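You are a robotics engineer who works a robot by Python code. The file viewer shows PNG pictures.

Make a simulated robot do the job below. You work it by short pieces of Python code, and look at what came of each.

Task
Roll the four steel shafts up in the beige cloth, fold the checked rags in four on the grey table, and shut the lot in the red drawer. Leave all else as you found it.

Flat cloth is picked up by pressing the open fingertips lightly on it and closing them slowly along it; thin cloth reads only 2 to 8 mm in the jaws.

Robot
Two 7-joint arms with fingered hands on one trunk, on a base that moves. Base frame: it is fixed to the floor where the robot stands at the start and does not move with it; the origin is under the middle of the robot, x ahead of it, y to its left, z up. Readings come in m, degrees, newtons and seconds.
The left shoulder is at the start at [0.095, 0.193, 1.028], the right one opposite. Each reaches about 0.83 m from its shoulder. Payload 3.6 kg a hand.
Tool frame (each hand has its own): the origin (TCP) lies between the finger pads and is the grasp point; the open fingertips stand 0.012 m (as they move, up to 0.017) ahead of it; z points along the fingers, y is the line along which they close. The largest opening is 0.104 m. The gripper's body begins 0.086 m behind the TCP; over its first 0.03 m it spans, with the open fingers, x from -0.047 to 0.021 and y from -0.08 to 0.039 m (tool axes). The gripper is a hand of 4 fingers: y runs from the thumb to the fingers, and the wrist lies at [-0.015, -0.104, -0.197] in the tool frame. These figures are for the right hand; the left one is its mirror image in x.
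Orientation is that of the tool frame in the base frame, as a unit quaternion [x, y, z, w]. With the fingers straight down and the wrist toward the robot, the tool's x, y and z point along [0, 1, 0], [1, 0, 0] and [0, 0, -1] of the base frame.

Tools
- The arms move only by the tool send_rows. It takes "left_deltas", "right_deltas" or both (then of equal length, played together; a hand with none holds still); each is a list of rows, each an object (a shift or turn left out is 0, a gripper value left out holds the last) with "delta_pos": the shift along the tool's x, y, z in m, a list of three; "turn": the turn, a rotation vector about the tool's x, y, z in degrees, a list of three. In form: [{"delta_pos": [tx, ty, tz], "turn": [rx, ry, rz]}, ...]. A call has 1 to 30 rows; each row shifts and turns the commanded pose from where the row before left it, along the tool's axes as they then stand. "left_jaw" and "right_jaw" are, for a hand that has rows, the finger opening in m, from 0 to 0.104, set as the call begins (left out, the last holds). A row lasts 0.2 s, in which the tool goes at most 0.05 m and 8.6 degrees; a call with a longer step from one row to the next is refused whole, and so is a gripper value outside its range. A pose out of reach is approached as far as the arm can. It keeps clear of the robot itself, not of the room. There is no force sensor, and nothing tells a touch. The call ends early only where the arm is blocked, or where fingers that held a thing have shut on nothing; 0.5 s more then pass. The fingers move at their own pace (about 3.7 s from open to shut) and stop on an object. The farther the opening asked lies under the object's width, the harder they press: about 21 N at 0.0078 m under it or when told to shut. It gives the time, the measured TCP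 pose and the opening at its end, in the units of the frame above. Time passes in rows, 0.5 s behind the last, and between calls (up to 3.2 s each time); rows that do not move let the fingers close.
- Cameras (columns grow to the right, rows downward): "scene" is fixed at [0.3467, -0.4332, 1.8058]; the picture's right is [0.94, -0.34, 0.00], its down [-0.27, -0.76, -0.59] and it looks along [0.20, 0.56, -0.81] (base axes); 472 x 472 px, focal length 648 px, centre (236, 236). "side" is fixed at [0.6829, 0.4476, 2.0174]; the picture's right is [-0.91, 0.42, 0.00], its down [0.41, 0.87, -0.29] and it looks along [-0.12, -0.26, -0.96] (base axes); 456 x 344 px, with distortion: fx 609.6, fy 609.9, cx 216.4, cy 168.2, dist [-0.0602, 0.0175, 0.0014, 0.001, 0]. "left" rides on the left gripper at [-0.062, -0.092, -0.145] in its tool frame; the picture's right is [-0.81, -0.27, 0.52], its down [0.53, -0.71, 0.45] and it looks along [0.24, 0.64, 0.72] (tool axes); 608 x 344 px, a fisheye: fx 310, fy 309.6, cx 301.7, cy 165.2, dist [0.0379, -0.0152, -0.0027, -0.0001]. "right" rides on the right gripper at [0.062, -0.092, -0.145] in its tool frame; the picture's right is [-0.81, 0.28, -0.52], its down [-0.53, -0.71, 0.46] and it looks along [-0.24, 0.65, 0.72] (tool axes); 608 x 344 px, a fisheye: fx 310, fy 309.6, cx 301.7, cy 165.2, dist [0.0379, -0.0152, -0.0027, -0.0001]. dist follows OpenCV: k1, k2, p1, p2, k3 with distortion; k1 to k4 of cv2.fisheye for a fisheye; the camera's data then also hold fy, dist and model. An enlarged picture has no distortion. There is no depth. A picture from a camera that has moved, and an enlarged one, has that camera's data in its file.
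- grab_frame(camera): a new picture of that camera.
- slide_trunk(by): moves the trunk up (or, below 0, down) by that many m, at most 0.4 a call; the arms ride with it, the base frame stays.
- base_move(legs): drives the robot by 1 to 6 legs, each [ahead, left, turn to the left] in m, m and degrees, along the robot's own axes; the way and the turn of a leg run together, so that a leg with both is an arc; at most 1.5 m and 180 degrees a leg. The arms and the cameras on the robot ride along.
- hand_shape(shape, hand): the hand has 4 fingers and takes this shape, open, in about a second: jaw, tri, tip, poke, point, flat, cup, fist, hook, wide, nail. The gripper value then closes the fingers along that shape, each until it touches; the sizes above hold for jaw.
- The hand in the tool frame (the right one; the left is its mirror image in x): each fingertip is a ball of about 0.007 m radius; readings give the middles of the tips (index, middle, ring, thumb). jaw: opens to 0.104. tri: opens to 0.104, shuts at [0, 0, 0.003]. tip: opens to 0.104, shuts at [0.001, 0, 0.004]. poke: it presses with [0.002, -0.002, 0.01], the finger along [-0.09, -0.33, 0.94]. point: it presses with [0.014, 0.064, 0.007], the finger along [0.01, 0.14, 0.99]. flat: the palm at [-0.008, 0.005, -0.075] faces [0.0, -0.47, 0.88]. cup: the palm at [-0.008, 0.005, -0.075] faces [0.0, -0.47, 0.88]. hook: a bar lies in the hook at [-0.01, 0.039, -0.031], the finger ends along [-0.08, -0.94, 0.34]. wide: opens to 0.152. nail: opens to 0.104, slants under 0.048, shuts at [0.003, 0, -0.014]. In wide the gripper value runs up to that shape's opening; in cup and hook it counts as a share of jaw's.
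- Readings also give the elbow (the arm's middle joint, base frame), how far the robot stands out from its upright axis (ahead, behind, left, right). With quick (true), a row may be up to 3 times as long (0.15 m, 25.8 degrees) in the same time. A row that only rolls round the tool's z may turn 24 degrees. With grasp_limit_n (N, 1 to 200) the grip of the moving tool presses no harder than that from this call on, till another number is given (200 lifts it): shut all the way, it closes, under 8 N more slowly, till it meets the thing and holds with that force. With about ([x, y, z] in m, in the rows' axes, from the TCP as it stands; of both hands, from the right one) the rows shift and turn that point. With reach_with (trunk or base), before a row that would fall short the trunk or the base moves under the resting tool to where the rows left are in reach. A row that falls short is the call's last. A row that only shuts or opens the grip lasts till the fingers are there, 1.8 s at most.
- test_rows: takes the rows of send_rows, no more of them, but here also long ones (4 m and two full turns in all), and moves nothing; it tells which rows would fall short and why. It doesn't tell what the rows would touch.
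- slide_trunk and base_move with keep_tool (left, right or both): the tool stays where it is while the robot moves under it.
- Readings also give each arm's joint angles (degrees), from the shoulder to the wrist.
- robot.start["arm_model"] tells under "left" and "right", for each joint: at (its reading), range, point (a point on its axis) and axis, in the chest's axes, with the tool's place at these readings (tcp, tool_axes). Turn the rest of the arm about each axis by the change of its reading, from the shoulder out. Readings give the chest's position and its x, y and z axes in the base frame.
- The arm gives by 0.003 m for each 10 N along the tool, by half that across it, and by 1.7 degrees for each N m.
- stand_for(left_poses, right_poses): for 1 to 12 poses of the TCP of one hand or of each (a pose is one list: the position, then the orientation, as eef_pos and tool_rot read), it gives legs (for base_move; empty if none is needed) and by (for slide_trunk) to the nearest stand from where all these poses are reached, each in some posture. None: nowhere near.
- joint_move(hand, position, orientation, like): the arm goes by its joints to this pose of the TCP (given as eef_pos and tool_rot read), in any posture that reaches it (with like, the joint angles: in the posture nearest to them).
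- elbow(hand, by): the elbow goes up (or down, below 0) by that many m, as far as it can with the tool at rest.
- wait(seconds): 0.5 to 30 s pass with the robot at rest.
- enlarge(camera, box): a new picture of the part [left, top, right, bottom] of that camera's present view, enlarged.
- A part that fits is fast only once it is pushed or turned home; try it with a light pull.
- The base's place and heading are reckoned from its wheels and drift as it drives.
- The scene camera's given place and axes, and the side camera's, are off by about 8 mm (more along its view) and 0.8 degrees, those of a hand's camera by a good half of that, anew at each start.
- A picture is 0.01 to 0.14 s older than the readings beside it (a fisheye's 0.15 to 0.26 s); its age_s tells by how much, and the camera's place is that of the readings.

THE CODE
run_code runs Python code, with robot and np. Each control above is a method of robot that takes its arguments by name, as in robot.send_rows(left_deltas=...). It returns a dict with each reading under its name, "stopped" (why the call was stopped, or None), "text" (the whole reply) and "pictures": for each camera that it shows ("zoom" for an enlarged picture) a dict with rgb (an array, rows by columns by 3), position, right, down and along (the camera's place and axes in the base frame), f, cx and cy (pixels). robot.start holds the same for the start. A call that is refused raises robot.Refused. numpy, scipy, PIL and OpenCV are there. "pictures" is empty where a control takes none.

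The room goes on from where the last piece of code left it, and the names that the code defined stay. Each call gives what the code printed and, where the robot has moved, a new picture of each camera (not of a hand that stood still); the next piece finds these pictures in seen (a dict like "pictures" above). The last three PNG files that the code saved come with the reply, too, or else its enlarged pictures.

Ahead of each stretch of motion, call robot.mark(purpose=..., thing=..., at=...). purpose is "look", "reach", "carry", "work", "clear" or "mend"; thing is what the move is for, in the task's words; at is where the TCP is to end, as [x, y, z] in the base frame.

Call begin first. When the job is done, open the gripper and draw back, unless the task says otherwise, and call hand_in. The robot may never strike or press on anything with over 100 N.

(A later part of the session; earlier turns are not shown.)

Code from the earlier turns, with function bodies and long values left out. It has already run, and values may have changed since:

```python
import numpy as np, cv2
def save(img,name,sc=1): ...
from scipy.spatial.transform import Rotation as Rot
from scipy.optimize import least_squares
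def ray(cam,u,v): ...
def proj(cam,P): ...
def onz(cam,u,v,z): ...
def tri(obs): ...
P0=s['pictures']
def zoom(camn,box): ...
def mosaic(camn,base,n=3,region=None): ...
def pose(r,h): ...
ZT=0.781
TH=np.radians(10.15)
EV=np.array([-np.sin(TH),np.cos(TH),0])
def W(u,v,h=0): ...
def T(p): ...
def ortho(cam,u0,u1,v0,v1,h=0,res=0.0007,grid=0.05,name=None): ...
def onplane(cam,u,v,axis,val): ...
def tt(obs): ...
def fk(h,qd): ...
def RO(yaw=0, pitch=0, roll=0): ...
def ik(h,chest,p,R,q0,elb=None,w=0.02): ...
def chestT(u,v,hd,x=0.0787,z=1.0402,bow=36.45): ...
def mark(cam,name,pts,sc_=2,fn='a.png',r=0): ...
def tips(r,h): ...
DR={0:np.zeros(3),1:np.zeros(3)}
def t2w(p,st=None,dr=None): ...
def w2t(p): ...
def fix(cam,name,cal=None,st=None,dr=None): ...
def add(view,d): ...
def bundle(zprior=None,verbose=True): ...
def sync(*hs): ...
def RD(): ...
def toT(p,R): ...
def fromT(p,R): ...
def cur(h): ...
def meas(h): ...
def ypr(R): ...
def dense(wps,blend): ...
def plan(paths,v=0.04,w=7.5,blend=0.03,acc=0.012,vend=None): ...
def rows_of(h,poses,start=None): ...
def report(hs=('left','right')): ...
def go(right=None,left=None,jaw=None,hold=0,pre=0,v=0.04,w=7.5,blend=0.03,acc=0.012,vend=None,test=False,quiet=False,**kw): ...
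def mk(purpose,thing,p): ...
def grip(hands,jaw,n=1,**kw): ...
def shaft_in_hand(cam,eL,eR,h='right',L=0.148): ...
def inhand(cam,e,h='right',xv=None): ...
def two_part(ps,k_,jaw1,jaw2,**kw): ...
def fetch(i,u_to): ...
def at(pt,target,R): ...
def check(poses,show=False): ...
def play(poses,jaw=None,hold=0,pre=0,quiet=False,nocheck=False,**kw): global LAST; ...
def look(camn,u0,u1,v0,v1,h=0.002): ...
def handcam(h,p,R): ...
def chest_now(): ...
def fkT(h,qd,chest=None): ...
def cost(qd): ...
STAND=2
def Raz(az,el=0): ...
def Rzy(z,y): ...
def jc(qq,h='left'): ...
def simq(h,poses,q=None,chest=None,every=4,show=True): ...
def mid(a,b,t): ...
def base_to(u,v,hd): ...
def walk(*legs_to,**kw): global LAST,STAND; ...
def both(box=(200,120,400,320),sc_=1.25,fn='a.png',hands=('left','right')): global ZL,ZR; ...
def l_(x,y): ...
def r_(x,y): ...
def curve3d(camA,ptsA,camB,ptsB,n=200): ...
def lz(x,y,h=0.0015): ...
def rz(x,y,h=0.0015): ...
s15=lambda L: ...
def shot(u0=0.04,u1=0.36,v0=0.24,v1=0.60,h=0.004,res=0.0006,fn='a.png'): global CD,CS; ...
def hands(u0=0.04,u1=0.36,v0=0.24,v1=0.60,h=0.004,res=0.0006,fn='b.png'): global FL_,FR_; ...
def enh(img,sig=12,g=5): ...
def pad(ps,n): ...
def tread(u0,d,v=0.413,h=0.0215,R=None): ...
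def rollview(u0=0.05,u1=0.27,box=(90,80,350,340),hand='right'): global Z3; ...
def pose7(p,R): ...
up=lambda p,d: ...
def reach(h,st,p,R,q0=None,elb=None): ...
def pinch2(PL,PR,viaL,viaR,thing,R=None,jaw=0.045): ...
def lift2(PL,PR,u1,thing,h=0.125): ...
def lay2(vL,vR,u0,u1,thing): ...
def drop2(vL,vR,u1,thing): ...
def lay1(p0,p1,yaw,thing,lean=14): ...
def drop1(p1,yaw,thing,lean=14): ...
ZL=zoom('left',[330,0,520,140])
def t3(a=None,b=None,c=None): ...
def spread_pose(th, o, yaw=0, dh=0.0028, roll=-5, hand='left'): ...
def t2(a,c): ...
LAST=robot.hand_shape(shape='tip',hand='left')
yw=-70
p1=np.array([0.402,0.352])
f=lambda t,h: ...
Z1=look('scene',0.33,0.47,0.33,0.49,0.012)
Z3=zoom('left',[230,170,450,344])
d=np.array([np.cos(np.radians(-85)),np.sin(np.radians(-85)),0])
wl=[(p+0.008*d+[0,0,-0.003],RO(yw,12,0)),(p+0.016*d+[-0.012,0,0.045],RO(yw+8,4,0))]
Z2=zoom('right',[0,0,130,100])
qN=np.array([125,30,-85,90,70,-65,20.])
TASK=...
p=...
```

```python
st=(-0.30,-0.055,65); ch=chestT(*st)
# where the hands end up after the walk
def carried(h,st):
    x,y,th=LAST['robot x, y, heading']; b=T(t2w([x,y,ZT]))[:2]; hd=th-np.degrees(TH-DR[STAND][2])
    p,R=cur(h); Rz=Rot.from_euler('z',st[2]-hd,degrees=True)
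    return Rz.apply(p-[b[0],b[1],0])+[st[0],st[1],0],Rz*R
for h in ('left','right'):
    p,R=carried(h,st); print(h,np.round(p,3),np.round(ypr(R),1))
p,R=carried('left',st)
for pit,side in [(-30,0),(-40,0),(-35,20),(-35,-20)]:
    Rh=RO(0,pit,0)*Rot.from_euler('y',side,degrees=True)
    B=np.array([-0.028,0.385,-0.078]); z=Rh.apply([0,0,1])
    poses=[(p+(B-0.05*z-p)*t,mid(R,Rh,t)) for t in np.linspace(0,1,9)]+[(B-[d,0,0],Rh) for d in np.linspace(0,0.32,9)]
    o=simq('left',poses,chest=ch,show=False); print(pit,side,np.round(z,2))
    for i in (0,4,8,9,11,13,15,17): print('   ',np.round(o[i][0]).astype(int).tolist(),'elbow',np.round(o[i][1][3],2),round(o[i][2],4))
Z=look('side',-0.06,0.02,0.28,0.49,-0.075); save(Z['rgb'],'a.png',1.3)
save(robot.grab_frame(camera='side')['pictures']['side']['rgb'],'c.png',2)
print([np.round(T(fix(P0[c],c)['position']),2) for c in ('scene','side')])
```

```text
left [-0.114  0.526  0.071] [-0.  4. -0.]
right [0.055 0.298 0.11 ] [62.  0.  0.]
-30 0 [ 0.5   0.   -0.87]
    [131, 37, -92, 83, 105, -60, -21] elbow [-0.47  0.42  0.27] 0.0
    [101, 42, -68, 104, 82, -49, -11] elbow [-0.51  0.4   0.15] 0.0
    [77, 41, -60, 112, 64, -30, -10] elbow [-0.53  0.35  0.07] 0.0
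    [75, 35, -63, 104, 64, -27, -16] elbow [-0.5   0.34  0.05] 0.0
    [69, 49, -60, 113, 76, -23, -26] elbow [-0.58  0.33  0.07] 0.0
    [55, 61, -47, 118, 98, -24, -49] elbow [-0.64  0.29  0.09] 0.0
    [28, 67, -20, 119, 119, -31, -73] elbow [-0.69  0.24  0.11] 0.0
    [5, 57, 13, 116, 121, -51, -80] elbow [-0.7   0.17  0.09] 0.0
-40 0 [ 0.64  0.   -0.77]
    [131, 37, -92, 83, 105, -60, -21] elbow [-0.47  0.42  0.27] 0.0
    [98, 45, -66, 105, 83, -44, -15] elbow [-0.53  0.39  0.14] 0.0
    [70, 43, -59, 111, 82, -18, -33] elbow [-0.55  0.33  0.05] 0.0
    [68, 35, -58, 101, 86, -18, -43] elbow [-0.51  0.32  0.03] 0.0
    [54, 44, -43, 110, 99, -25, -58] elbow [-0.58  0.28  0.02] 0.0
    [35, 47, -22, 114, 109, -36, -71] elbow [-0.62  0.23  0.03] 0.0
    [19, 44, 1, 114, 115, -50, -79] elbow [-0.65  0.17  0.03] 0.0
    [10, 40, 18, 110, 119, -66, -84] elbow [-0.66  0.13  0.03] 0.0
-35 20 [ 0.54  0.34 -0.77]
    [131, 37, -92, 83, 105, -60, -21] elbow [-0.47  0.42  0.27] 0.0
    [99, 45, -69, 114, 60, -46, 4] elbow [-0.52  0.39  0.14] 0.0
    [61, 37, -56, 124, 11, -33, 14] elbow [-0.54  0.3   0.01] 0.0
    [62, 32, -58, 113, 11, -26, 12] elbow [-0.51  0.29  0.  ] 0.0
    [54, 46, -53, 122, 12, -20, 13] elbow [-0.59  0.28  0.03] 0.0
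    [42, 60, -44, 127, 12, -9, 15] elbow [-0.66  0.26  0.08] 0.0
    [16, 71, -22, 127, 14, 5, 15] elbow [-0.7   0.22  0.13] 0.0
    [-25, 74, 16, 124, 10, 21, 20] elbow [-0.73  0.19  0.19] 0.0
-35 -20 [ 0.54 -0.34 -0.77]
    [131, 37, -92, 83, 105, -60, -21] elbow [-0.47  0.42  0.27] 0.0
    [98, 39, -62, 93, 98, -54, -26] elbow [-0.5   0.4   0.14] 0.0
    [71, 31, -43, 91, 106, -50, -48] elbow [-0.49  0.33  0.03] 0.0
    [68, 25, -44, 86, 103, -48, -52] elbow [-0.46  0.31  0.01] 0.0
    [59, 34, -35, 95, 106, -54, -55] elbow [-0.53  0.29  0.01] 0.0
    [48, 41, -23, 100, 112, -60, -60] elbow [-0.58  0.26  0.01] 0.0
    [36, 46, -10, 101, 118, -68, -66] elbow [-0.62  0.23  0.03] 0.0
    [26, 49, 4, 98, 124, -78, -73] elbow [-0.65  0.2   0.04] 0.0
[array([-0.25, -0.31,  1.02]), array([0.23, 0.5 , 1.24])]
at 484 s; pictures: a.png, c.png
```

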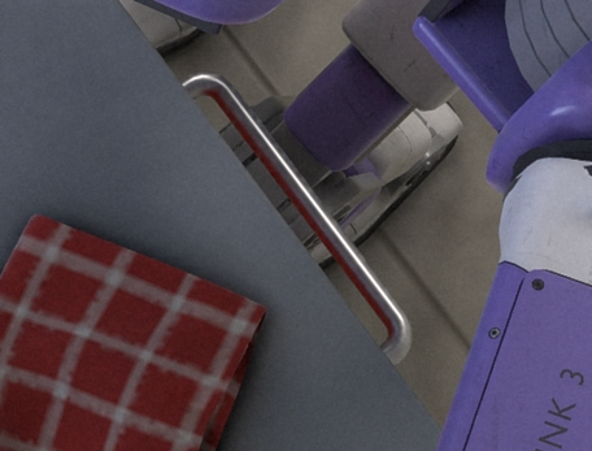

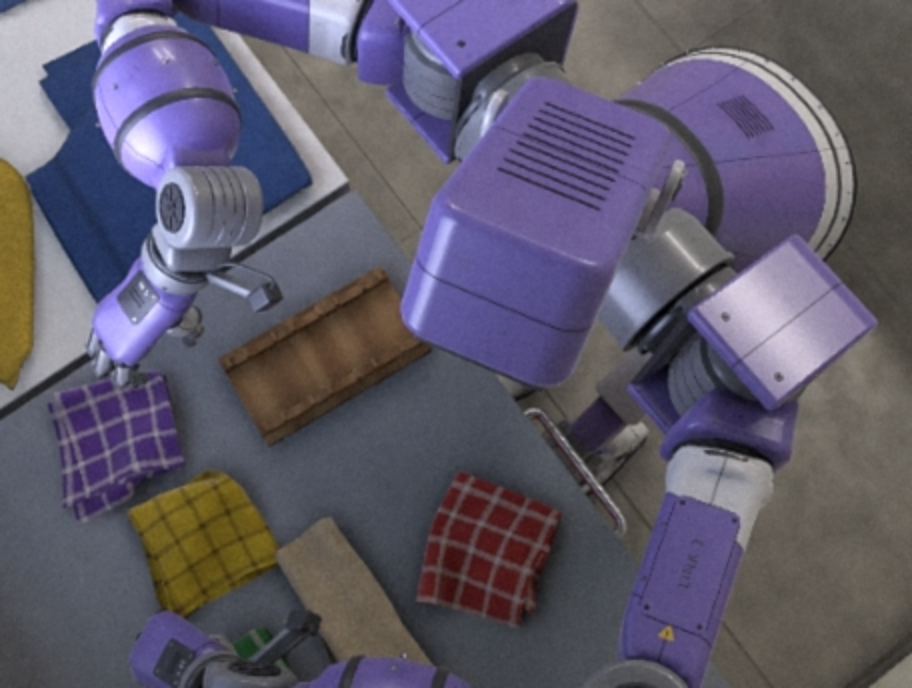

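```python
print('start base in T',np.round(T([0,0,ZT]),2),'heading',-np.degrees(TH))
print(robot.start['text'][:1500])
cs=fix(P0['side'],'side')
for px in [(456,0),(456,172),(456,344),(228,0),(340,0),(340,344)]:
    print(px,[np.round(T(onz(cs,px[0],px[1],z))[:2],2).tolist() for z in (0,0.65,0.9)])
save(np.hstack([P0['left']['rgb'],P0['right']['rgb']]),'a.png',1.3); save(P0['side']['rgb'],'b.png',2)
print([l for l in LAST['text'].split('\n') if 'stands' in l or 'out' in l])
```

```text
start base in T [-0.51  0.17  0.  ] heading -10.15
time: 0.0
left_eef_pos: [0.4156, 0.3279, 0.9514]
left_tool_rot: [0.708, 0.706, 0.0, 0.001]
left_opening: 0.1037
left_shape: jaw
left_fingertips: [[-0.0055, 0.0581, 0.0037], [0.0117, 0.0585, 0.0042], [0.0282, 0.0595, -0.0005], [0.0003, -0.0589, 0.0024]]
left_joint angles: [48.7, 78.5, 22.9, 133.9, 80.9, -95.5, 38.8]
left_elbow: [0.132, 0.501, 0.984]
right_eef_pos: [0.4648, -0.103, 0.9189]
right_tool_rot: [0.707, 0.707, 0.0, 0.0]
right_opening: 0.1037
right_shape: jaw
right_fingertips: [[0.0058, 0.0581, 0.0025], [-0.0109, 0.0585, 0.0043], [-0.0282, 0.0585, 0.0], [-0.0003, -0.0593, 0.0017]]
right_joint angles: [129.6, 46.2, -73.5, 133.9, -112.7, 99.2, -97.5]
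right_elbow: [0.33, -0.398, 1.05]
trunk travel left (down, up): [-0.256, 0.28]
robot x, y, heading: [-0.0, -0.0021, -0.1]
stands out: [0.54, 0.29, 0.57, 0.47]
chest position: [0.0787, 0.0, 1.0402]
chest axes: [[0.8043, 0.0, -0.5942], [0.0, 1.0, 0.0], [0.5942, 0.0, 0.8043]]
(456, 0) [[-1.23, -0.03], [-0.76, 0.14], [-0.58, 0.2]]
(456, 172) [[-0.77, 0.48], [-0.45, 0.49], [-0.32, 0.49]]
(456, 344) [[-0.39, 0.91], [-0.19, 0.78], [-0.11, 0.73]]
(228, 0) [[-0.52, -0.53], [-0.28, -0.2], [-0.18, -0.07]]
(340, 0) [[-0.87, -0.29], [-0.51, -0.03], [-0.38, 0.06]]
(340, 344) [[-0.09, 0.7], [0.02, 0.63], [0.06, 0.61]]
["left joints allow a turn about the tool's z of: [70.0, -180.0]", 'stands out: [0.66, 0.29, 0.43, 0.52]']
at 484 s; pictures: a.png, b.png
```

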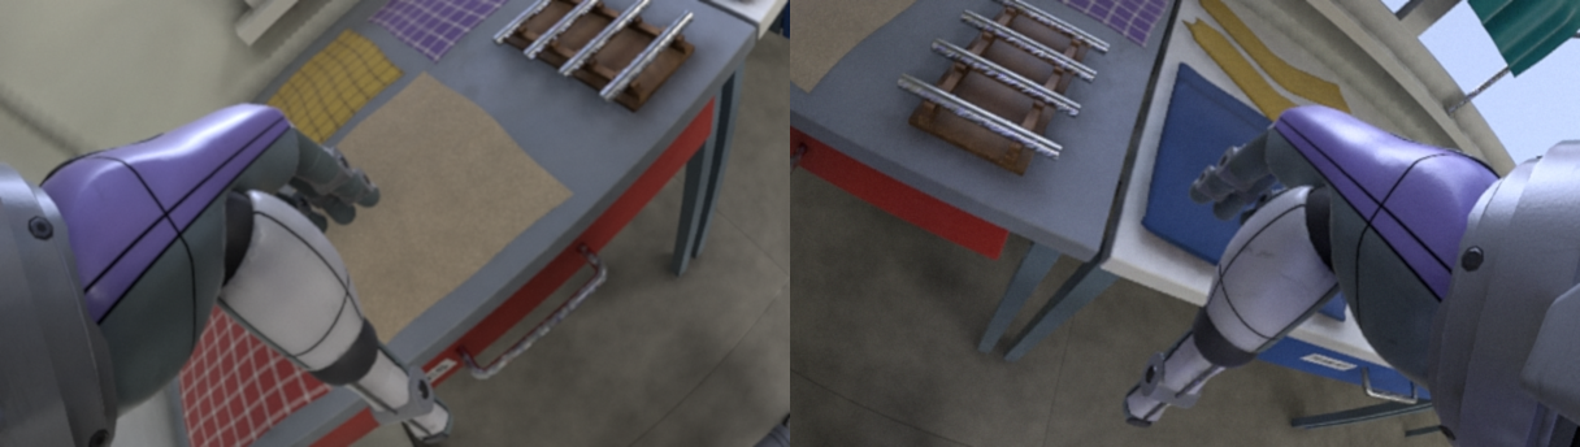

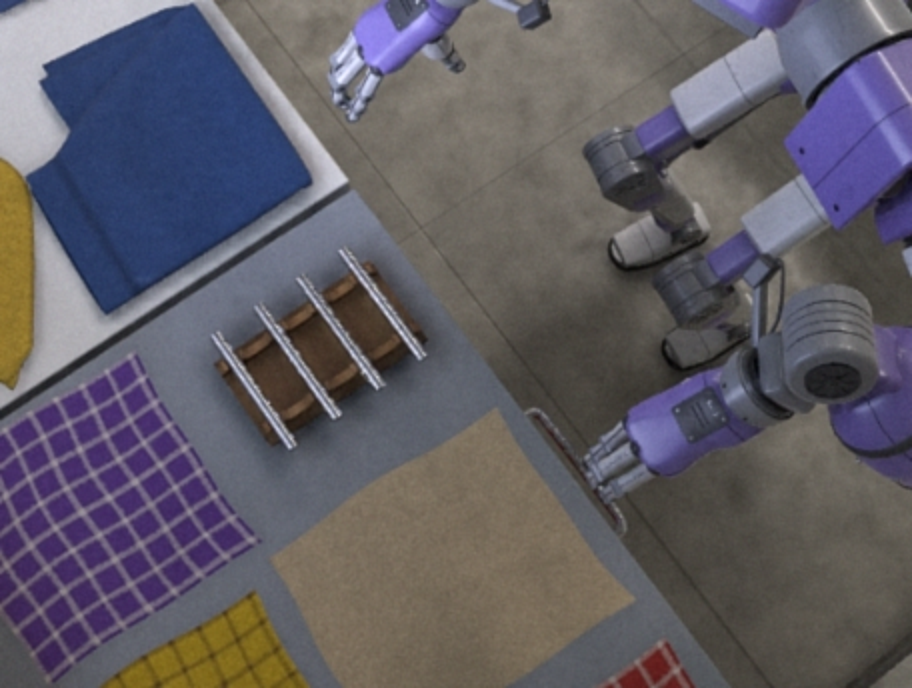

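```python
mk('reach','red drawer',(-0.114,0.526,0.071))
walk((-0.30,-0.055,65))
print(LAST['text'][:200])
FL_=fix(robot.grab_frame(camera='left')['pictures']['left'],'left'); FR_=fix(robot.grab_frame(camera='right')['pictures']['right'],'right')
save(np.hstack([ortho(FR_,-0.05,0.5,0.15,0.7,0.004,0.0008),ortho(look('side',-0.05,0.5,0.15,0.7),-0.05,0.5,0.15,0.7,0.004,0.0008)]),'a.png')
```

```text
base [-0.303  -0.0658] 64.9 None t 486.8
 left at [-0.1163  0.5147  0.0714] ypr [ 0.2  4.  -0. ] off [0. 0. 0.] open 0.0356 elbow [-0.46  0.41  0.3 ] q [138, 36, -104, 84, 113, -54, -23]
    tips [[0.0002, 0.0251, 0.0033], [0.0091, -0.003, -0.0475], [0.0251, -0.0059, -0.0572], [-0.0004, -0.024, 0.0032]] tip h [0.0664 0.119  0.1289 0.0699]
 right at [0.0531 0.2885 0.11  ] ypr [62.2 -0.1 -0.2] off [0. 0. 0.] open 0.0445 elbow [ 0.23 -0.01  0.27] q [130, 61, -81, 136, -116, 90, -103]
    tips [[0.0064, 0.0291, 0.004], [-0.0105, 0.0295, 0.0041], [-0.0269, 0.0309, 0.0], [0.0005, -0.0292, 0.0031]] tip h [0.1061 0.106  0.1102 0.1068]
time: 486.8
left_eef_pos: [0.3384, 0.4101, 0.8524]
left_tool_rot: [0.641, 0.767, -0.027, -0.022]
left_opening: 0.0356
left_shape: tip
left_fingertips: [[0.0002, 0.0251, 0.0033], [0.0091, -0.003, -0.04
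at 487 s; pictures: scene, right, left, side, a.png
```

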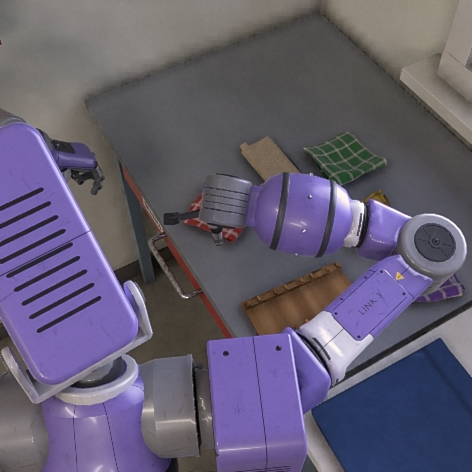

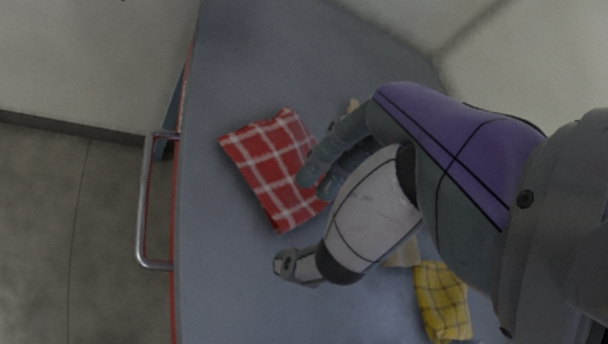

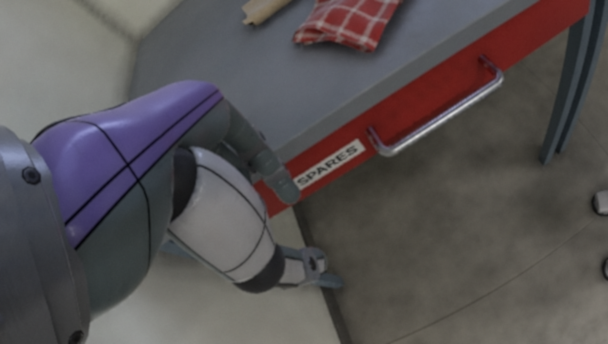

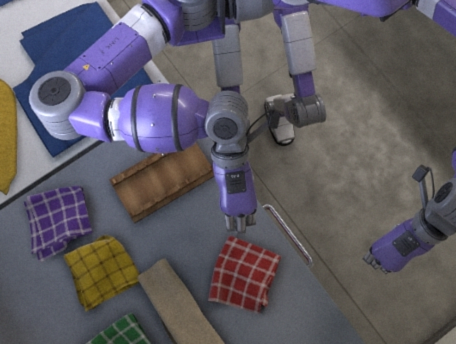

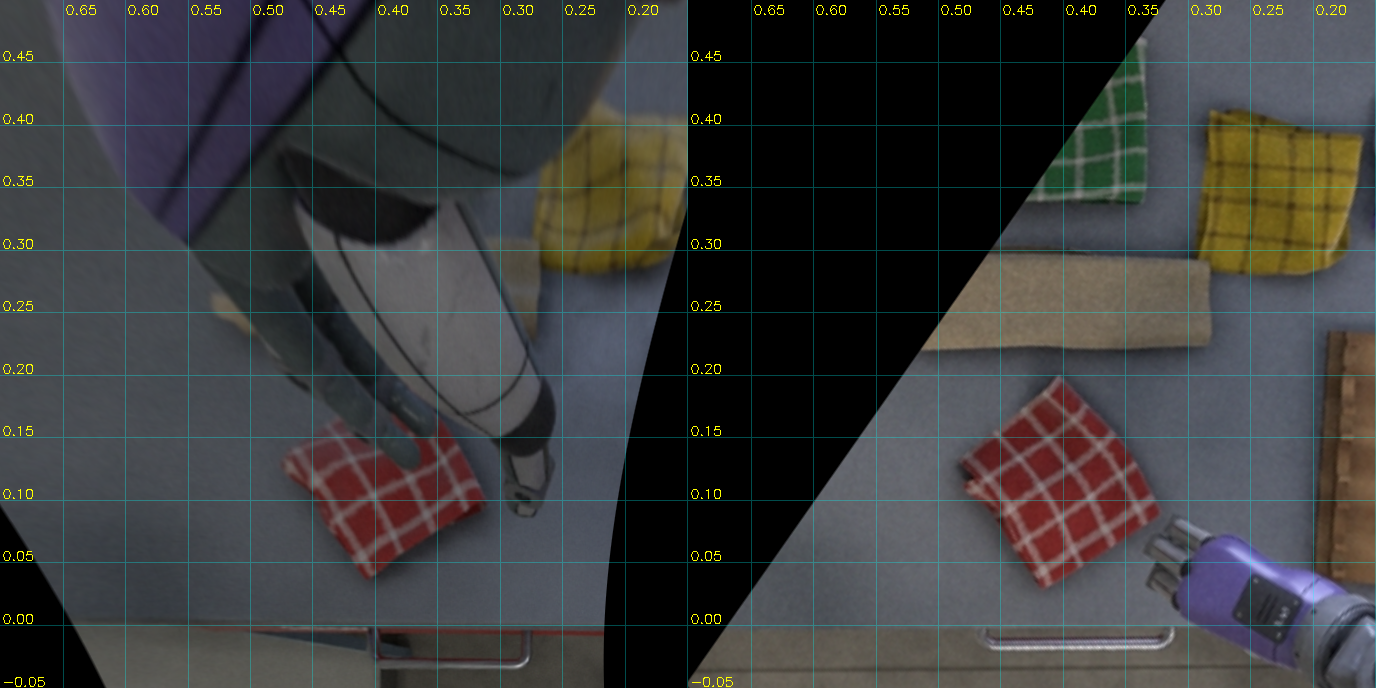

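```python
RZ=zoom('right',[120,90,340,290]); LZ=zoom('left',[280,0,520,180])
SZ=fix(zoom('side',[200,195,330,325]),'side'); CZ=fix(zoom('scene',[130,190,250,310]),'scene')
save(RZ['rgb'],'a.png',1.5); save(LZ['rgb'],'b.png',1.5)
a_,b_=SZ['rgb'],CZ['rgb']; print(a_.shape,b_.shape,RZ['rgb'].shape,LZ['rgb'].shape)
Hh=max(a_.shape[0],b_.shape[0]); pd=lambda x:np.pad(x,((0,Hh-x.shape[0]),(0,0),(0,0)))
save(np.hstack([pd(a_),pd(b_)]),'c.png',1.6)
```

```text
(347, 456, 3) (472, 472, 3) (608, 608, 3) (608, 608, 3)
at 487 s; pictures: a.png, b.png, c.png
```

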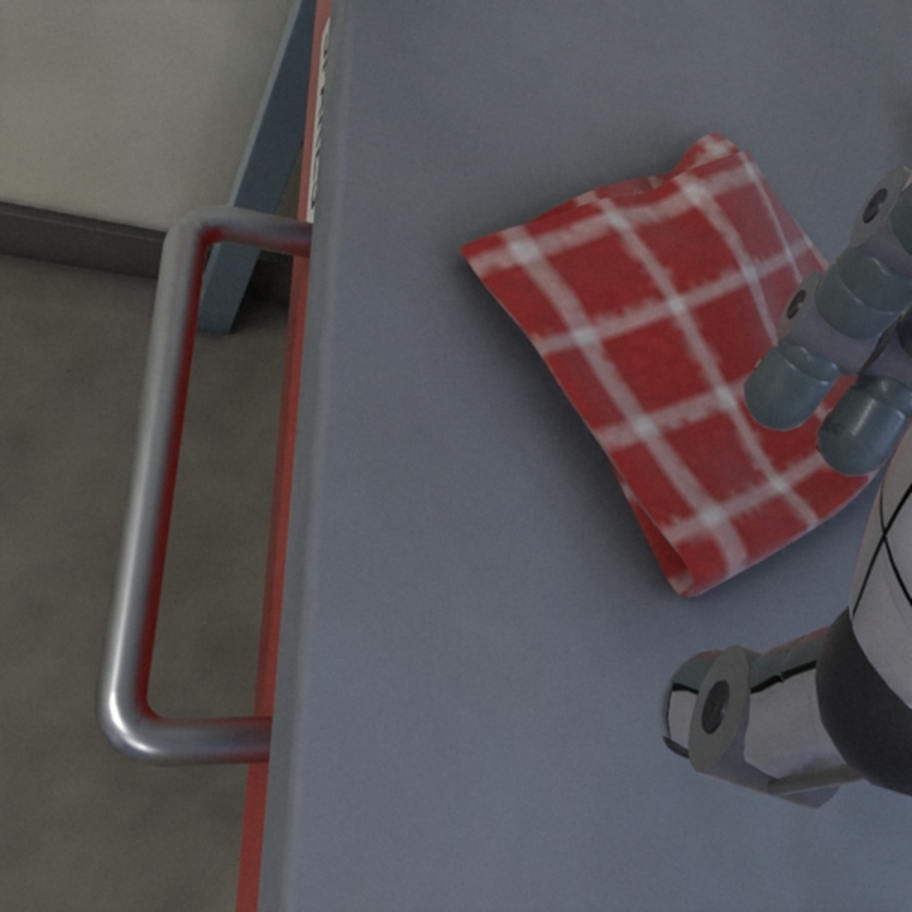

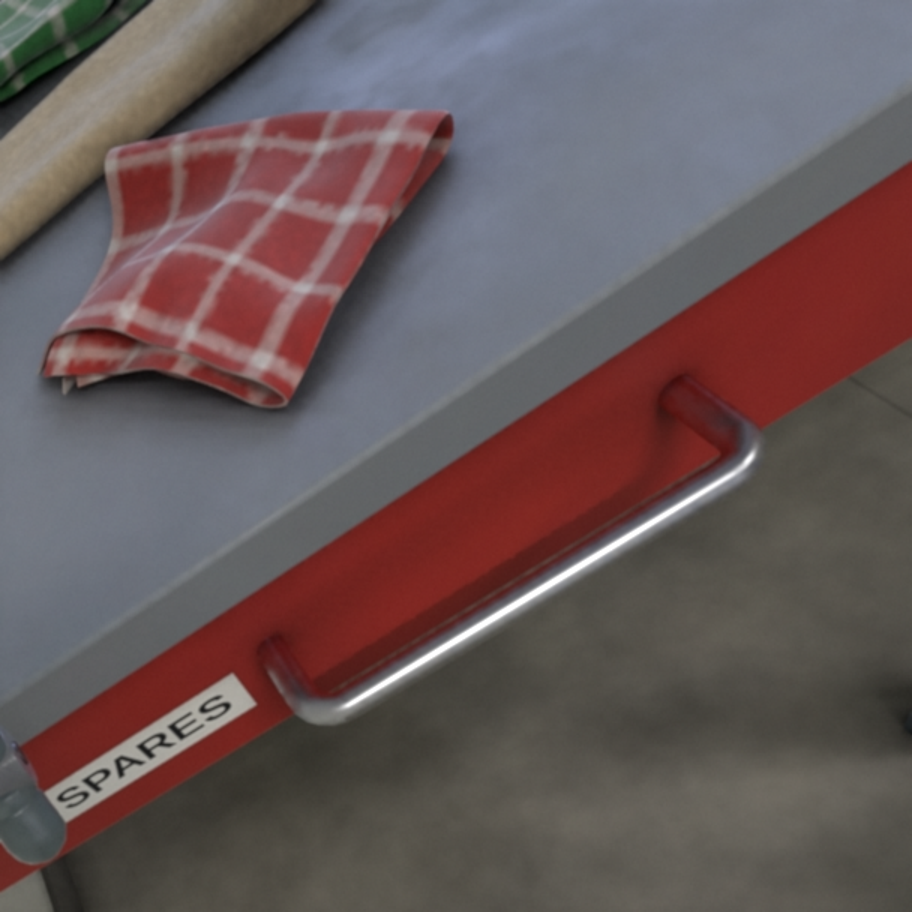

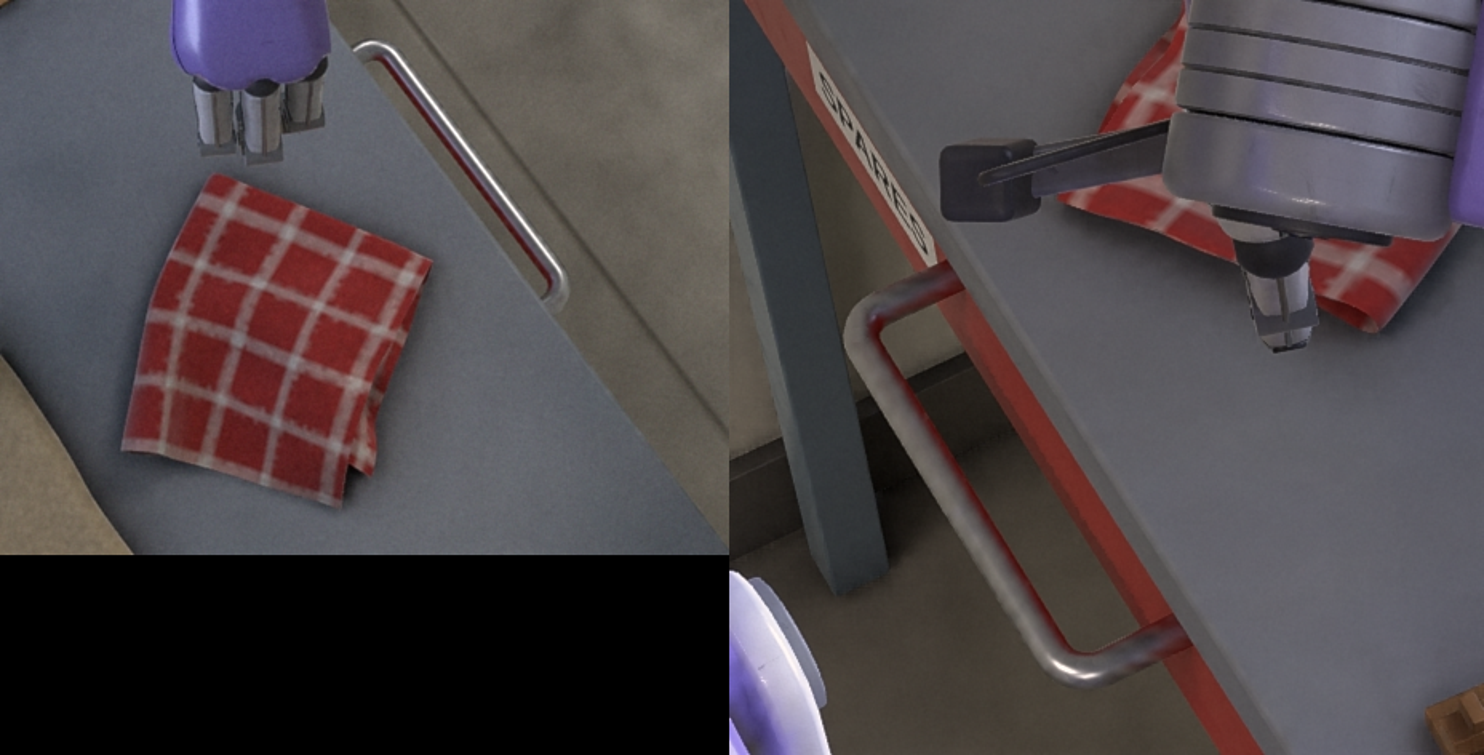

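```python
Rr=[(522,251),(583,338),(645,427),(711,517),(613,214),(679,305),(729,394),(783,483),(195,228),(128,738)]
Ll=[(262,358),(300,288),(347,213),(392,137),(190,335),(232,259),(281,202),(322,145),(322,708),(745,450)]
Ss=[(407,272),(350,250),(289,229),(230,210),(385,327),(327,305),(257,289),(204,262),(558,284),(378,48)]
Cc=[None,None,None,(1358,263)]+[None]*4+[(862,325),(1078,670)]
import copy
def pts_for(d):
    dr=dict(DR); dr[STAND]=d; cr=fix(RZ,'right',dr=dr); cl=fix(LZ,'left',dr=dr)
    return [tri([(cr,r[0]/1.5,r[1]/1.5),(cl,l[0]/1.5,l[1]/1.5)]) for r,l in zip(Rr,Ll)]
def res(d):
    P=pts_for(d); out=[]
    for (p,e),s,c in zip(P,Ss,Cc):
        out+=list(proj(SZ,[p])[0]-np.array(s)/1.6)
        if c: out+=list(proj(CZ,[p])[0]-np.array([c[0]/1.6-456,c[1]/1.6]))
    return np.array(out)
o=least_squares(res,DR[STAND].copy(),x_scale=[0.001,0.001,0.003]); print(DR[STAND],o.x,np.round(o.fun,1))
for p,e in pts_for(o.x): print(np.round(T(p),4),np.round(e,4))
DR[STAND]=o.x; sync(); report()
x,y,th=LAST['robot x, y, heading']; print('base',T(t2w([x,y,ZT]))[:2],round(th-np.degrees(TH-DR[STAND][2]),1))
cr=fix(RZ,'right'); cl=fix(LZ,'left')
print('table edge from right cam',[np.round(T(onz(cr,a/1.5,b/1.5,ZT)),4) for a,b in[(341,60),(283,900)]],'left',[np.round(T(onz(cl,a/1.5,b/1.5,ZT)),4) for a,b in[(10,697),(900,100)]])
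print('post feet',[np.round(onplane(cl,a/1.5,b/1.5,1,v),4) for (a,b),v in [((272,648),0.465),((680,395),0.305)]])
print('panel bottom',[np.round(onplane(cl,a/1.5,b/1.5,0,0.008),4) for a,b in [(50,865),(900,345)]],'table lower edge',[np.round(onplane(cl,a/1.5,b/1.5,0,0.0),4) for a,b in [(30,742),(900,170)]])
```

```text
[-0.0067 -0.0031  0.003 ] [-0.0153  0.0099  0.0253] [ 0.5  2.5 -1.4  5.  -0.1  2.3 -0.  -1.4 -1.5  1.8 -0.1  1.8 -5.8  2.2  1.7 -2.7 -2.3  1.7  3.1  1.  -1.8  2.4 -0.4 -1.6 -0.6  3.9]
[0.0442 0.4164 0.0138] [0.0007 0.0007]
[0.0622 0.3932 0.0129] [0.0012 0.0012]
[0.0781 0.3675 0.0144] [0.0006 0.0006]
[0.0943 0.342  0.0167] [0.0001 0.0001]
[0.0689 0.4309 0.0202] [0. 0.]
[0.0887 0.4048 0.0201] [0.0005 0.0005]
[0.104  0.3798 0.0166] [0.0001 0.0001]
[0.1212 0.3556 0.0134] [0. 0.]
[-0.03    0.4592 -0.0715] [0.001 0.001]
[-0.0275  0.3054 -0.0721] [0.0011 0.0011]
 left at [-0.126   0.5232  0.0714] ypr [ 1.5  4.  -0. ] off [0. 0. 0.] open 0.0356 elbow [-0.46  0.41  0.3 ] q [138, 36, -104, 84, 113, -54, -23]
    tips [[0.0002, 0.0251, 0.0033], [0.0091, -0.003, -0.0475], [0.0251, -0.0059, -0.0572], [-0.0004, -0.024, 0.0032]] tip h [0.0664 0.119  0.1289 0.0699]
 right at [0.0483 0.3009 0.11  ] ypr [63.5 -0.1 -0.2] off [0. 0. 0.] open 0.0445 elbow [ 0.23 -0.01  0.27] q [130, 61, -81, 136, -116, 90, -103]
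    tips [[0.0064, 0.0291, 0.004], [-0.0105, 0.0295, 0.0041], [-0.0269, 0.0309, 0.0], [0.0005, -0.0292, 0.0031]] tip h [0.1061 0.106  0.1102 0.1068]
base [-0.2998 -0.0612] 66.2
table edge from right cam [array([-0.0049,  0.4781,  0.    ]), array([-0.0024,  0.26  ,  0.    ])] left [array([-0.0051,  0.545 ,  0.    ]), array([-0.0035,  0.2552,  0.    ])]
post feet [array([ 0.0568,  0.465 , -0.1427]), array([ 0.005 ,  0.305 , -0.0714])]
panel bottom [array([ 0.008 ,  0.6056, -0.1297]), array([ 0.008 ,  0.2214, -0.1214])] table lower edge [array([ 0.    ,  0.5563, -0.0328]), array([ 0.    ,  0.2467, -0.0282])]
at 487 s; pictures: none, as the robot has not moved
```

```python
o=least_squares(lambda d:res(np.array([d[0],d[1],0.0157])),DR[STAND][:2].copy(),x_scale=[0.001,0.001]); DR[STAND]=np.array([*o.x,0.0157]); sync(); print(DR[STAND],np.round(o.fun,1))
P=[T(p) for p,e in pts_for(DR[STAND])]; print(np.round(P[-2:],4))
cr=fix(RZ,'right'); cl=fix(LZ,'left')
print('table edge',[np.round(T(onz(cr,a/1.5,b/1.5,ZT)),4) for a,b in[(341,60),(283,900)]],[np.round(T(onz(cl,a/1.5,b/1.5,ZT)),4) for a,b in[(10,697),(900,100)]])
# bar axis from its straight part in both views
def line_plane(c,a,b):
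    o1,d1=ray(c,a[0]/1.5,a[1]/1.5); _,d2=ray(c,b[0]/1.5,b[1]/1.5); n=np.cross(d1,d2); return o1,n/np.linalg.norm(n)
oR,nR=line_plane(cr,(177,300),(128,660)); oL,nL=line_plane(cl,(380,684),(700,492))
for v in (0.33,0.385,0.44):
    A=np.array([nR,nL,EV]); b=np.array([nR@oR,nL@oL,EV@W(0,v)]); print('bar',np.round(T(np.linalg.solve(A,b)),4))
report()
x,y,th=LAST['robot x, y, heading']; print('base',T(t2w([x,y,ZT]))[:2],round(th-np.degrees(TH-DR[STAND][2]),1))
```

```text
[-0.0152  0.0091  0.0157] [ 0.1  2.8 -1.6  5.  -0.3  1.9 -0.  -2.2 -1.7  2.7 -0.8  1.9 -6.4  1.9  1.3 -3.3 -2.6  0.8  2.9  2.3 -1.1  0.8  0.8 -1.3 -2.5  3.4]
[[-0.0292  0.46   -0.0715]
 [-0.0282  0.3061 -0.0721]]
table edge [array([-0.0039,  0.4786,  0.    ]), array([-0.0036,  0.2605,  0.    ])] [array([-0.0035,  0.5455,  0.    ]), array([-0.0046,  0.2557,  0.    ])]
bar [-0.0315  0.33   -0.073 ]
bar [-0.0318  0.385  -0.0724]
bar [-0.0321  0.44   -0.0718]
 left at [-0.1246  0.5249  0.0714] ypr [ 1.  4. -0.] off [0. 0. 0.] open 0.0356 elbow [-0.46  0.41  0.3 ] q [138, 36, -104, 84, 113, -54, -23]
    tips [[0.0002, 0.0251, 0.0033], [0.0091, -0.003, -0.0475], [0.0251, -0.0059, -0.0572], [-0.0004, -0.024, 0.0032]] tip h [0.0664 0.119  0.1289 0.0699]
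 right at [0.0476 0.3009 0.11  ] ypr [62.9 -0.1 -0.2] off [0. 0. 0.] open 0.0445 elbow [ 0.23 -0.01  0.27] q [130, 61, -81, 136, -116, 90, -103]
    tips [[0.0064, 0.0291, 0.004], [-0.0105, 0.0295, 0.0041], [-0.0269, 0.0309, 0.0], [0.0005, -0.0292, 0.0031]] tip h [0.1061 0.106  0.1102 0.1068]
base [-0.3039 -0.0579] 65.6
at 487 s; pictures: none, as the robot has not moved
```

```python
Rh=RO(0,-38,0)*Rot.from_euler('y',-14,degrees=True); zh=Rh.apply([0,0,1]); B=np.array([-0.0318,0.385,-0.0724]); HP=B+0.004*zh
wl=[((-0.115,0.45,0.03),mid(cur('left')[1],Rh,0.6)),(HP-0.055*zh,Rh),(HP,Rh)]
ps=plan({'left':wl+[(HP-[0.32,0,0],Rh)]},0.03,7.5,0.001,0.01); print(check(ps,True))
mk('reach','red drawer',HP)
LAST=robot.hand_shape(shape='jaw',hand='left')
go(left=[wl[0],wl[1],(HP-0.028*zh,Rh)],jaw=0.03,v=0.018,w=5,acc=0.005,blend=0.03)
RZ=zoom('right',[90,110,250,270]); save(RZ['rgb'],'a.png',1.3); both(box=(180,120,400,320),hands=('left',),fn='b.png')
```

```text
every row is in reach
left fingertips at the last pose, as now bent (base frame): [[0.16, 0.237, 0.719], [0.107, 0.25, 0.738], [0.098, 0.266, 0.74], [0.122, 0.231, 0.689]]
True
t 491.6 rows 16
 left at [-0.0462  0.3905 -0.0542] ypr [  0.2 -38.  -14. ] off [-0.1 -0.3 -0.2] open 0.0312 elbow [-0.5   0.36  0.09] q [86, 39, -74, 94, 134, -24, -69]
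    tips [[-0.0058, 0.022, 0.0039], [0.0112, 0.0222, 0.0027], [0.0277, 0.0218, 0.0006], [-0.0004, -0.0225, 0.0031]] tip h [-0.0425 -0.0447 -0.0465 -0.0704]
at 492 s; pictures: scene, left, side, a.png, b.png
```

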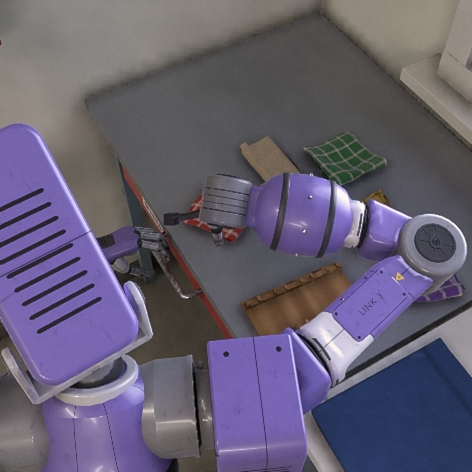

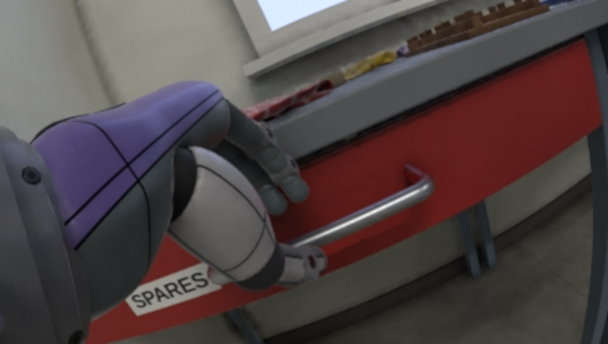

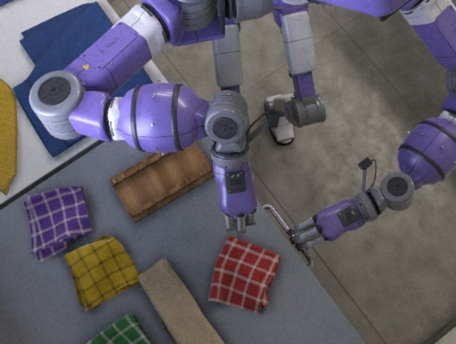

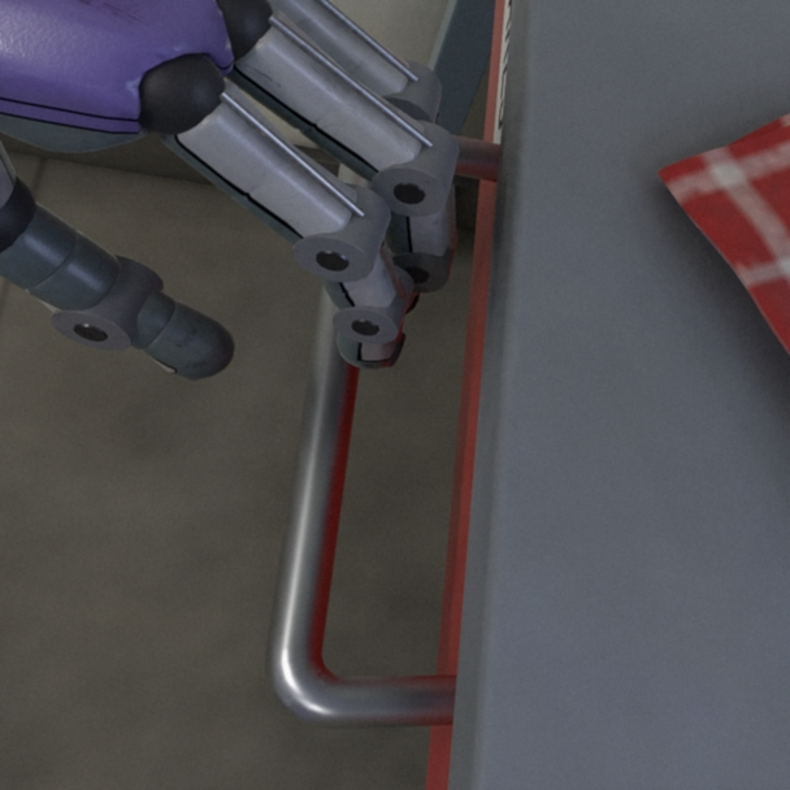

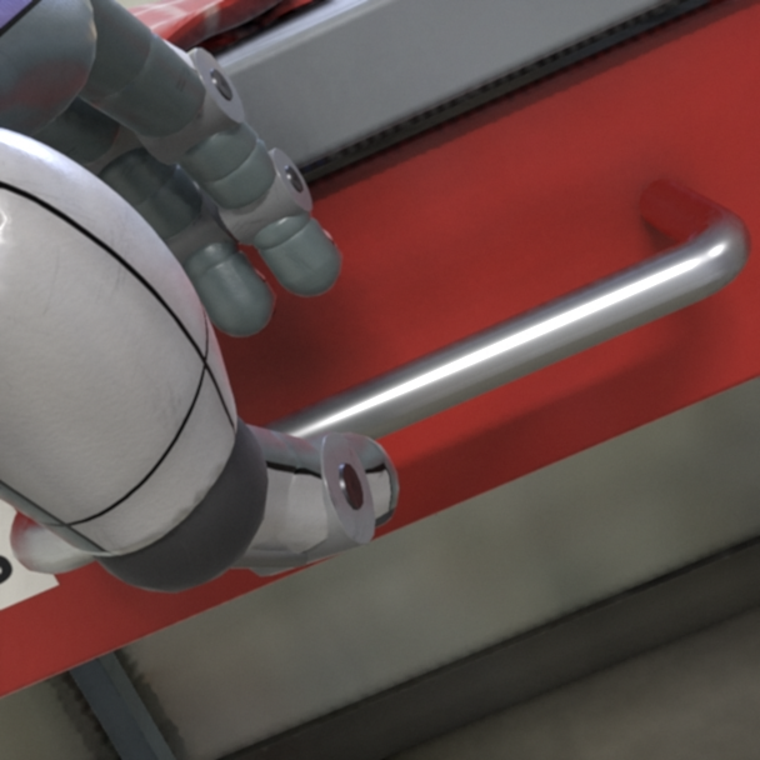

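```python
cr=fix(RZ,'right'); cl=fix(ZL,'left'); p,R=meas('left')
for n,a,b in [('idx PIP',(331,258),(222,85)),('idx DIP',(365,326),(293,178))]:
    q,e=tt([(cr,a[0]/1.3,a[1]/1.3),(cl,b[0]/1.25,b[1]/1.25)]); print(n,np.round(q,4),np.round(e,4),'tool',np.round(R.inv().apply(q-p),4))
for n,a,h in [('mid PIP back',(458,175),-0.008),('mid DIP back',(455,250),-0.03),('ring PIP back',(440,90),-0.012),('idx PIP back',(390,225),-0.01),('mid PIP',(407,192),-0.008)]:
    q=T(onz(cr,a[0]/1.3,a[1]/1.3,ZT+h)); print(n,np.round(q,4),'tool',np.round(R.inv().apply(q-p),4))
print('gap dark line',[np.round(onplane(cl,a/1.25,b/1.25,0,0.005),4) for a,b in [(310,182),(700,22)]],[np.round(onplane(cl,a/1.25,b/1.25,0,-0.004),4) for a,b in [(310,163),(660,8)]])
o1,n1=fix(RZ,'right')['position'],None
def lp(c,a,b,s):
    o1,d1=ray(c,a[0]/s,a[1]/s); _,d2=ray(c,b[0]/s,b[1]/s); n=np.cross(d1,d2); return o1,n/np.linalg.norm(n)
oR,nR=lp(cr,(330,400),(300,630),1.3); oL,nL=lp(cl,(400,405),(680,280),1.25)
for v in (0.34,0.385): print('bar',np.round(T(np.linalg.solve(np.array([nR,nL,EV]),np.array([nR@oR,nL@oL,EV@W(0,v)]))),4))
```

```text
idx PIP [-0.0405  0.383  -0.0014] [0.0004 0.0004] tool [-0.0165  0.037  -0.0351]
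idx DIP [-0.0304  0.3792 -0.0244] [0.0001 0.0001] tool [-0.0144  0.0308 -0.0106]
mid PIP back [-0.016   0.4146 -0.008 ] tool [ 0.019   0.0523 -0.0231]
mid DIP back [-0.0119  0.4062 -0.03  ] tool [ 0.0156  0.0419 -0.0018]
ring PIP back [-0.0216  0.4415 -0.012 ] tool [ 0.045   0.0455 -0.0298]
idx PIP back [-0.0292  0.3989 -0.01  ] tool [ 0.0022  0.0406 -0.0256]
mid PIP [-0.0267  0.4074 -0.008 ] tool [ 0.0104  0.0439 -0.0277]
gap dark line [array([ 0.005 ,  0.3789, -0.0339]), array([ 0.005 ,  0.2826, -0.0371])] [array([-0.004 ,  0.3764, -0.0281]), array([-0.004 ,  0.293 , -0.0287])]
bar [-0.0317  0.34   -0.076 ]
bar [-0.0322  0.385  -0.0764]
at 492 s; pictures: none, as the robot has not moved
```

```python
Rh=RO(0,-50,0)*Rot.from_euler('y',-16,degrees=True); zh=Rh.apply([0,0,1]); B=np.array([-0.032,0.385,-0.0752]); HP=B+0.0035*zh
wl=[(HP-0.018*zh,Rh),(HP,Rh)]
ps=plan({'left':wl+[(HP-[0.32,0,0],Rh)]},0.02,5,0.001,0.01); ok=check(ps,True)
if ok:
    mk('reach','red drawer',HP)
    go(left=wl,v=0.008,w=4,acc=0.004,vend=0.002,blend=0.005)
    grip(['left'],0.0,n=1,grasp_limit_n=25)
    RZ=zoom('right',[90,110,250,270]); save(RZ['rgb'],'a.png',1.3); both(box=(180,120,400,320),hands=('left',),fn='b.png')
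```

```text
every row is in reach
left fingertips at the last pose, as now bent (base frame): [[0.156, 0.231, 0.719], [0.156, 0.248, 0.716], [0.155, 0.264, 0.715], [0.127, 0.232, 0.684]]
t 493.4 rows 8
 left at [-0.0295  0.3833 -0.0771] ypr [ -0.2 -50.1 -15.7] off [-0.1 -0.7  0.3] open 0.0312 elbow [-0.48  0.32  0.02] q [70, 30, -57, 82, 142, -37, -91]
    tips [[-0.0058, 0.022, 0.0039], [0.0112, 0.0222, 0.0027], [0.0277, 0.0218, 0.0006], [-0.0004, -0.0225, 0.0031]] tip h [-0.0616 -0.0637 -0.0655 -0.0962]
t 495.7 rows 1
 left at [-0.0284  0.3833 -0.0806] ypr [ -0.1 -49.9 -15.8] off [ 1.  -0.8 -3.2] open 0.0026 elbow [-0.47  0.32  0.02] q [70, 29, -57, 82, 142, -37, -91]
    tips [[-0.0062, 0.0097, 0.002], [0.0104, 0.0037, 0.0021], [0.0267, 0.0036, -0.0006], [-0.0003, -0.0046, 0.0022]] tip h [-0.0733 -0.0809 -0.0822 -0.0854]
at 496 s; pictures: scene, left, side, a.png, b.png
```

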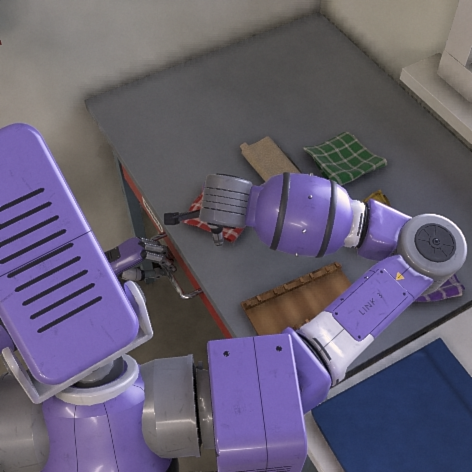

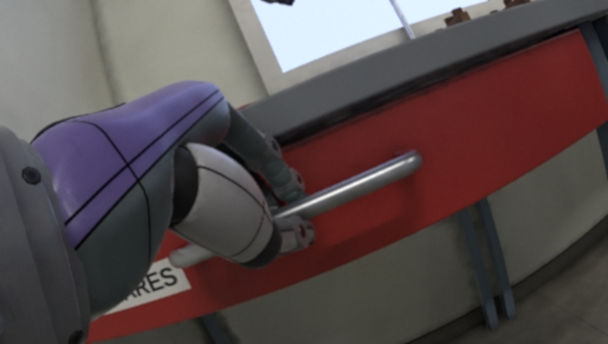

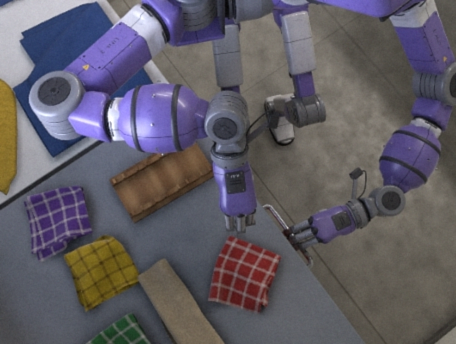

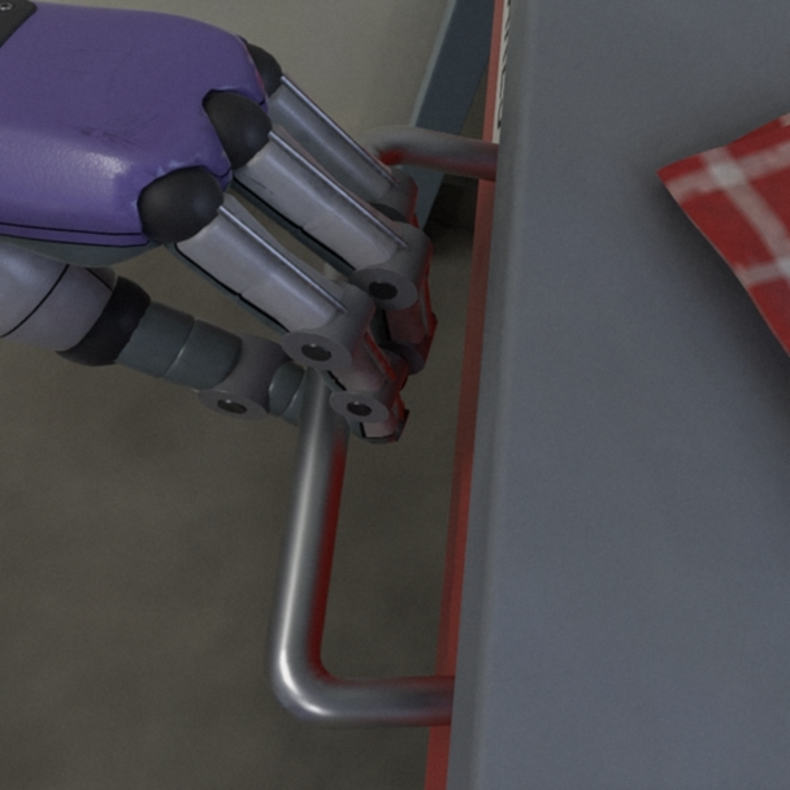

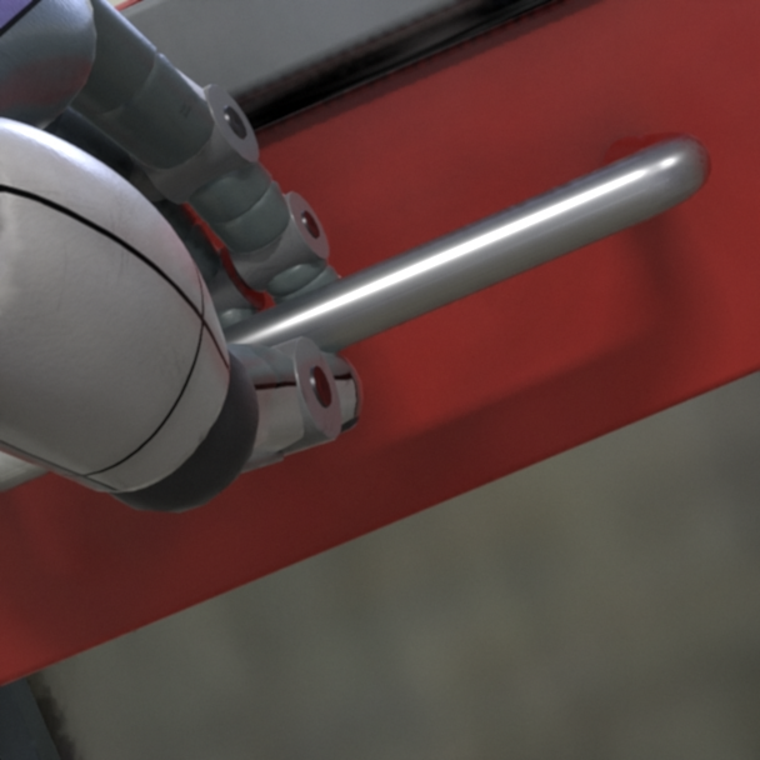

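```python
HP2=HP+[0,-0.0005,-0.002]
mk('work','red drawer',HP2-[0.20,0,0])
go(left=[(HP2-[0.010,0,0],Rh)],v=0.005,acc=0.004)
off=meas('left')[0]-cur('left')[0]
if off[0]<0.005:
    go(left=[(HP2-[0.20,0,0],Rh)],v=0.016,acc=0.004)
save(robot.grab_frame(camera='side')['pictures']['side']['rgb'],'a.png',2)
save(robot.grab_frame(camera='right')['pictures']['right']['rgb'],'b.png',2)
save(robot.grab_frame(camera='scene')['pictures']['scene']['rgb'],'c.png',2)
```

```text
t 496.9 rows 4
 left at [-0.0375  0.383  -0.0814] ypr [ -0.1 -50.  -15.8] off [ 1.9 -0.5 -2. ] open 0.0031 elbow [-0.48  0.31  0.02] q [69, 30, -56, 83, 142, -38, -91]
    tips [[-0.0047, 0.01, 0.0029], [0.0098, 0.0038, 0.002], [0.0275, 0.0033, 0.0001], [-0.0003, -0.0046, 0.0022]] tip h [-0.0747 -0.0814 -0.0837 -0.0862]
t 500.6 rows 16
 left at [-0.2281  0.3836 -0.0828] ypr [  0.1 -50.  -15.8] off [ 1.3  0.  -3.4] open 0.0026 elbow [-0.61  0.24  0.03] q [42, 48, -27, 94, 141, -57, -93]
    tips [[-0.0069, 0.0087, 0.0031], [0.0108, 0.0016, 0.001], [0.027, 0.0012, -0.0023], [0.0007, -0.0037, 0.0011]] tip h [-0.0768 -0.0841 -0.0852 -0.0864]
at 501 s; pictures: scene, left, side, a.png, b.png, c.png
```

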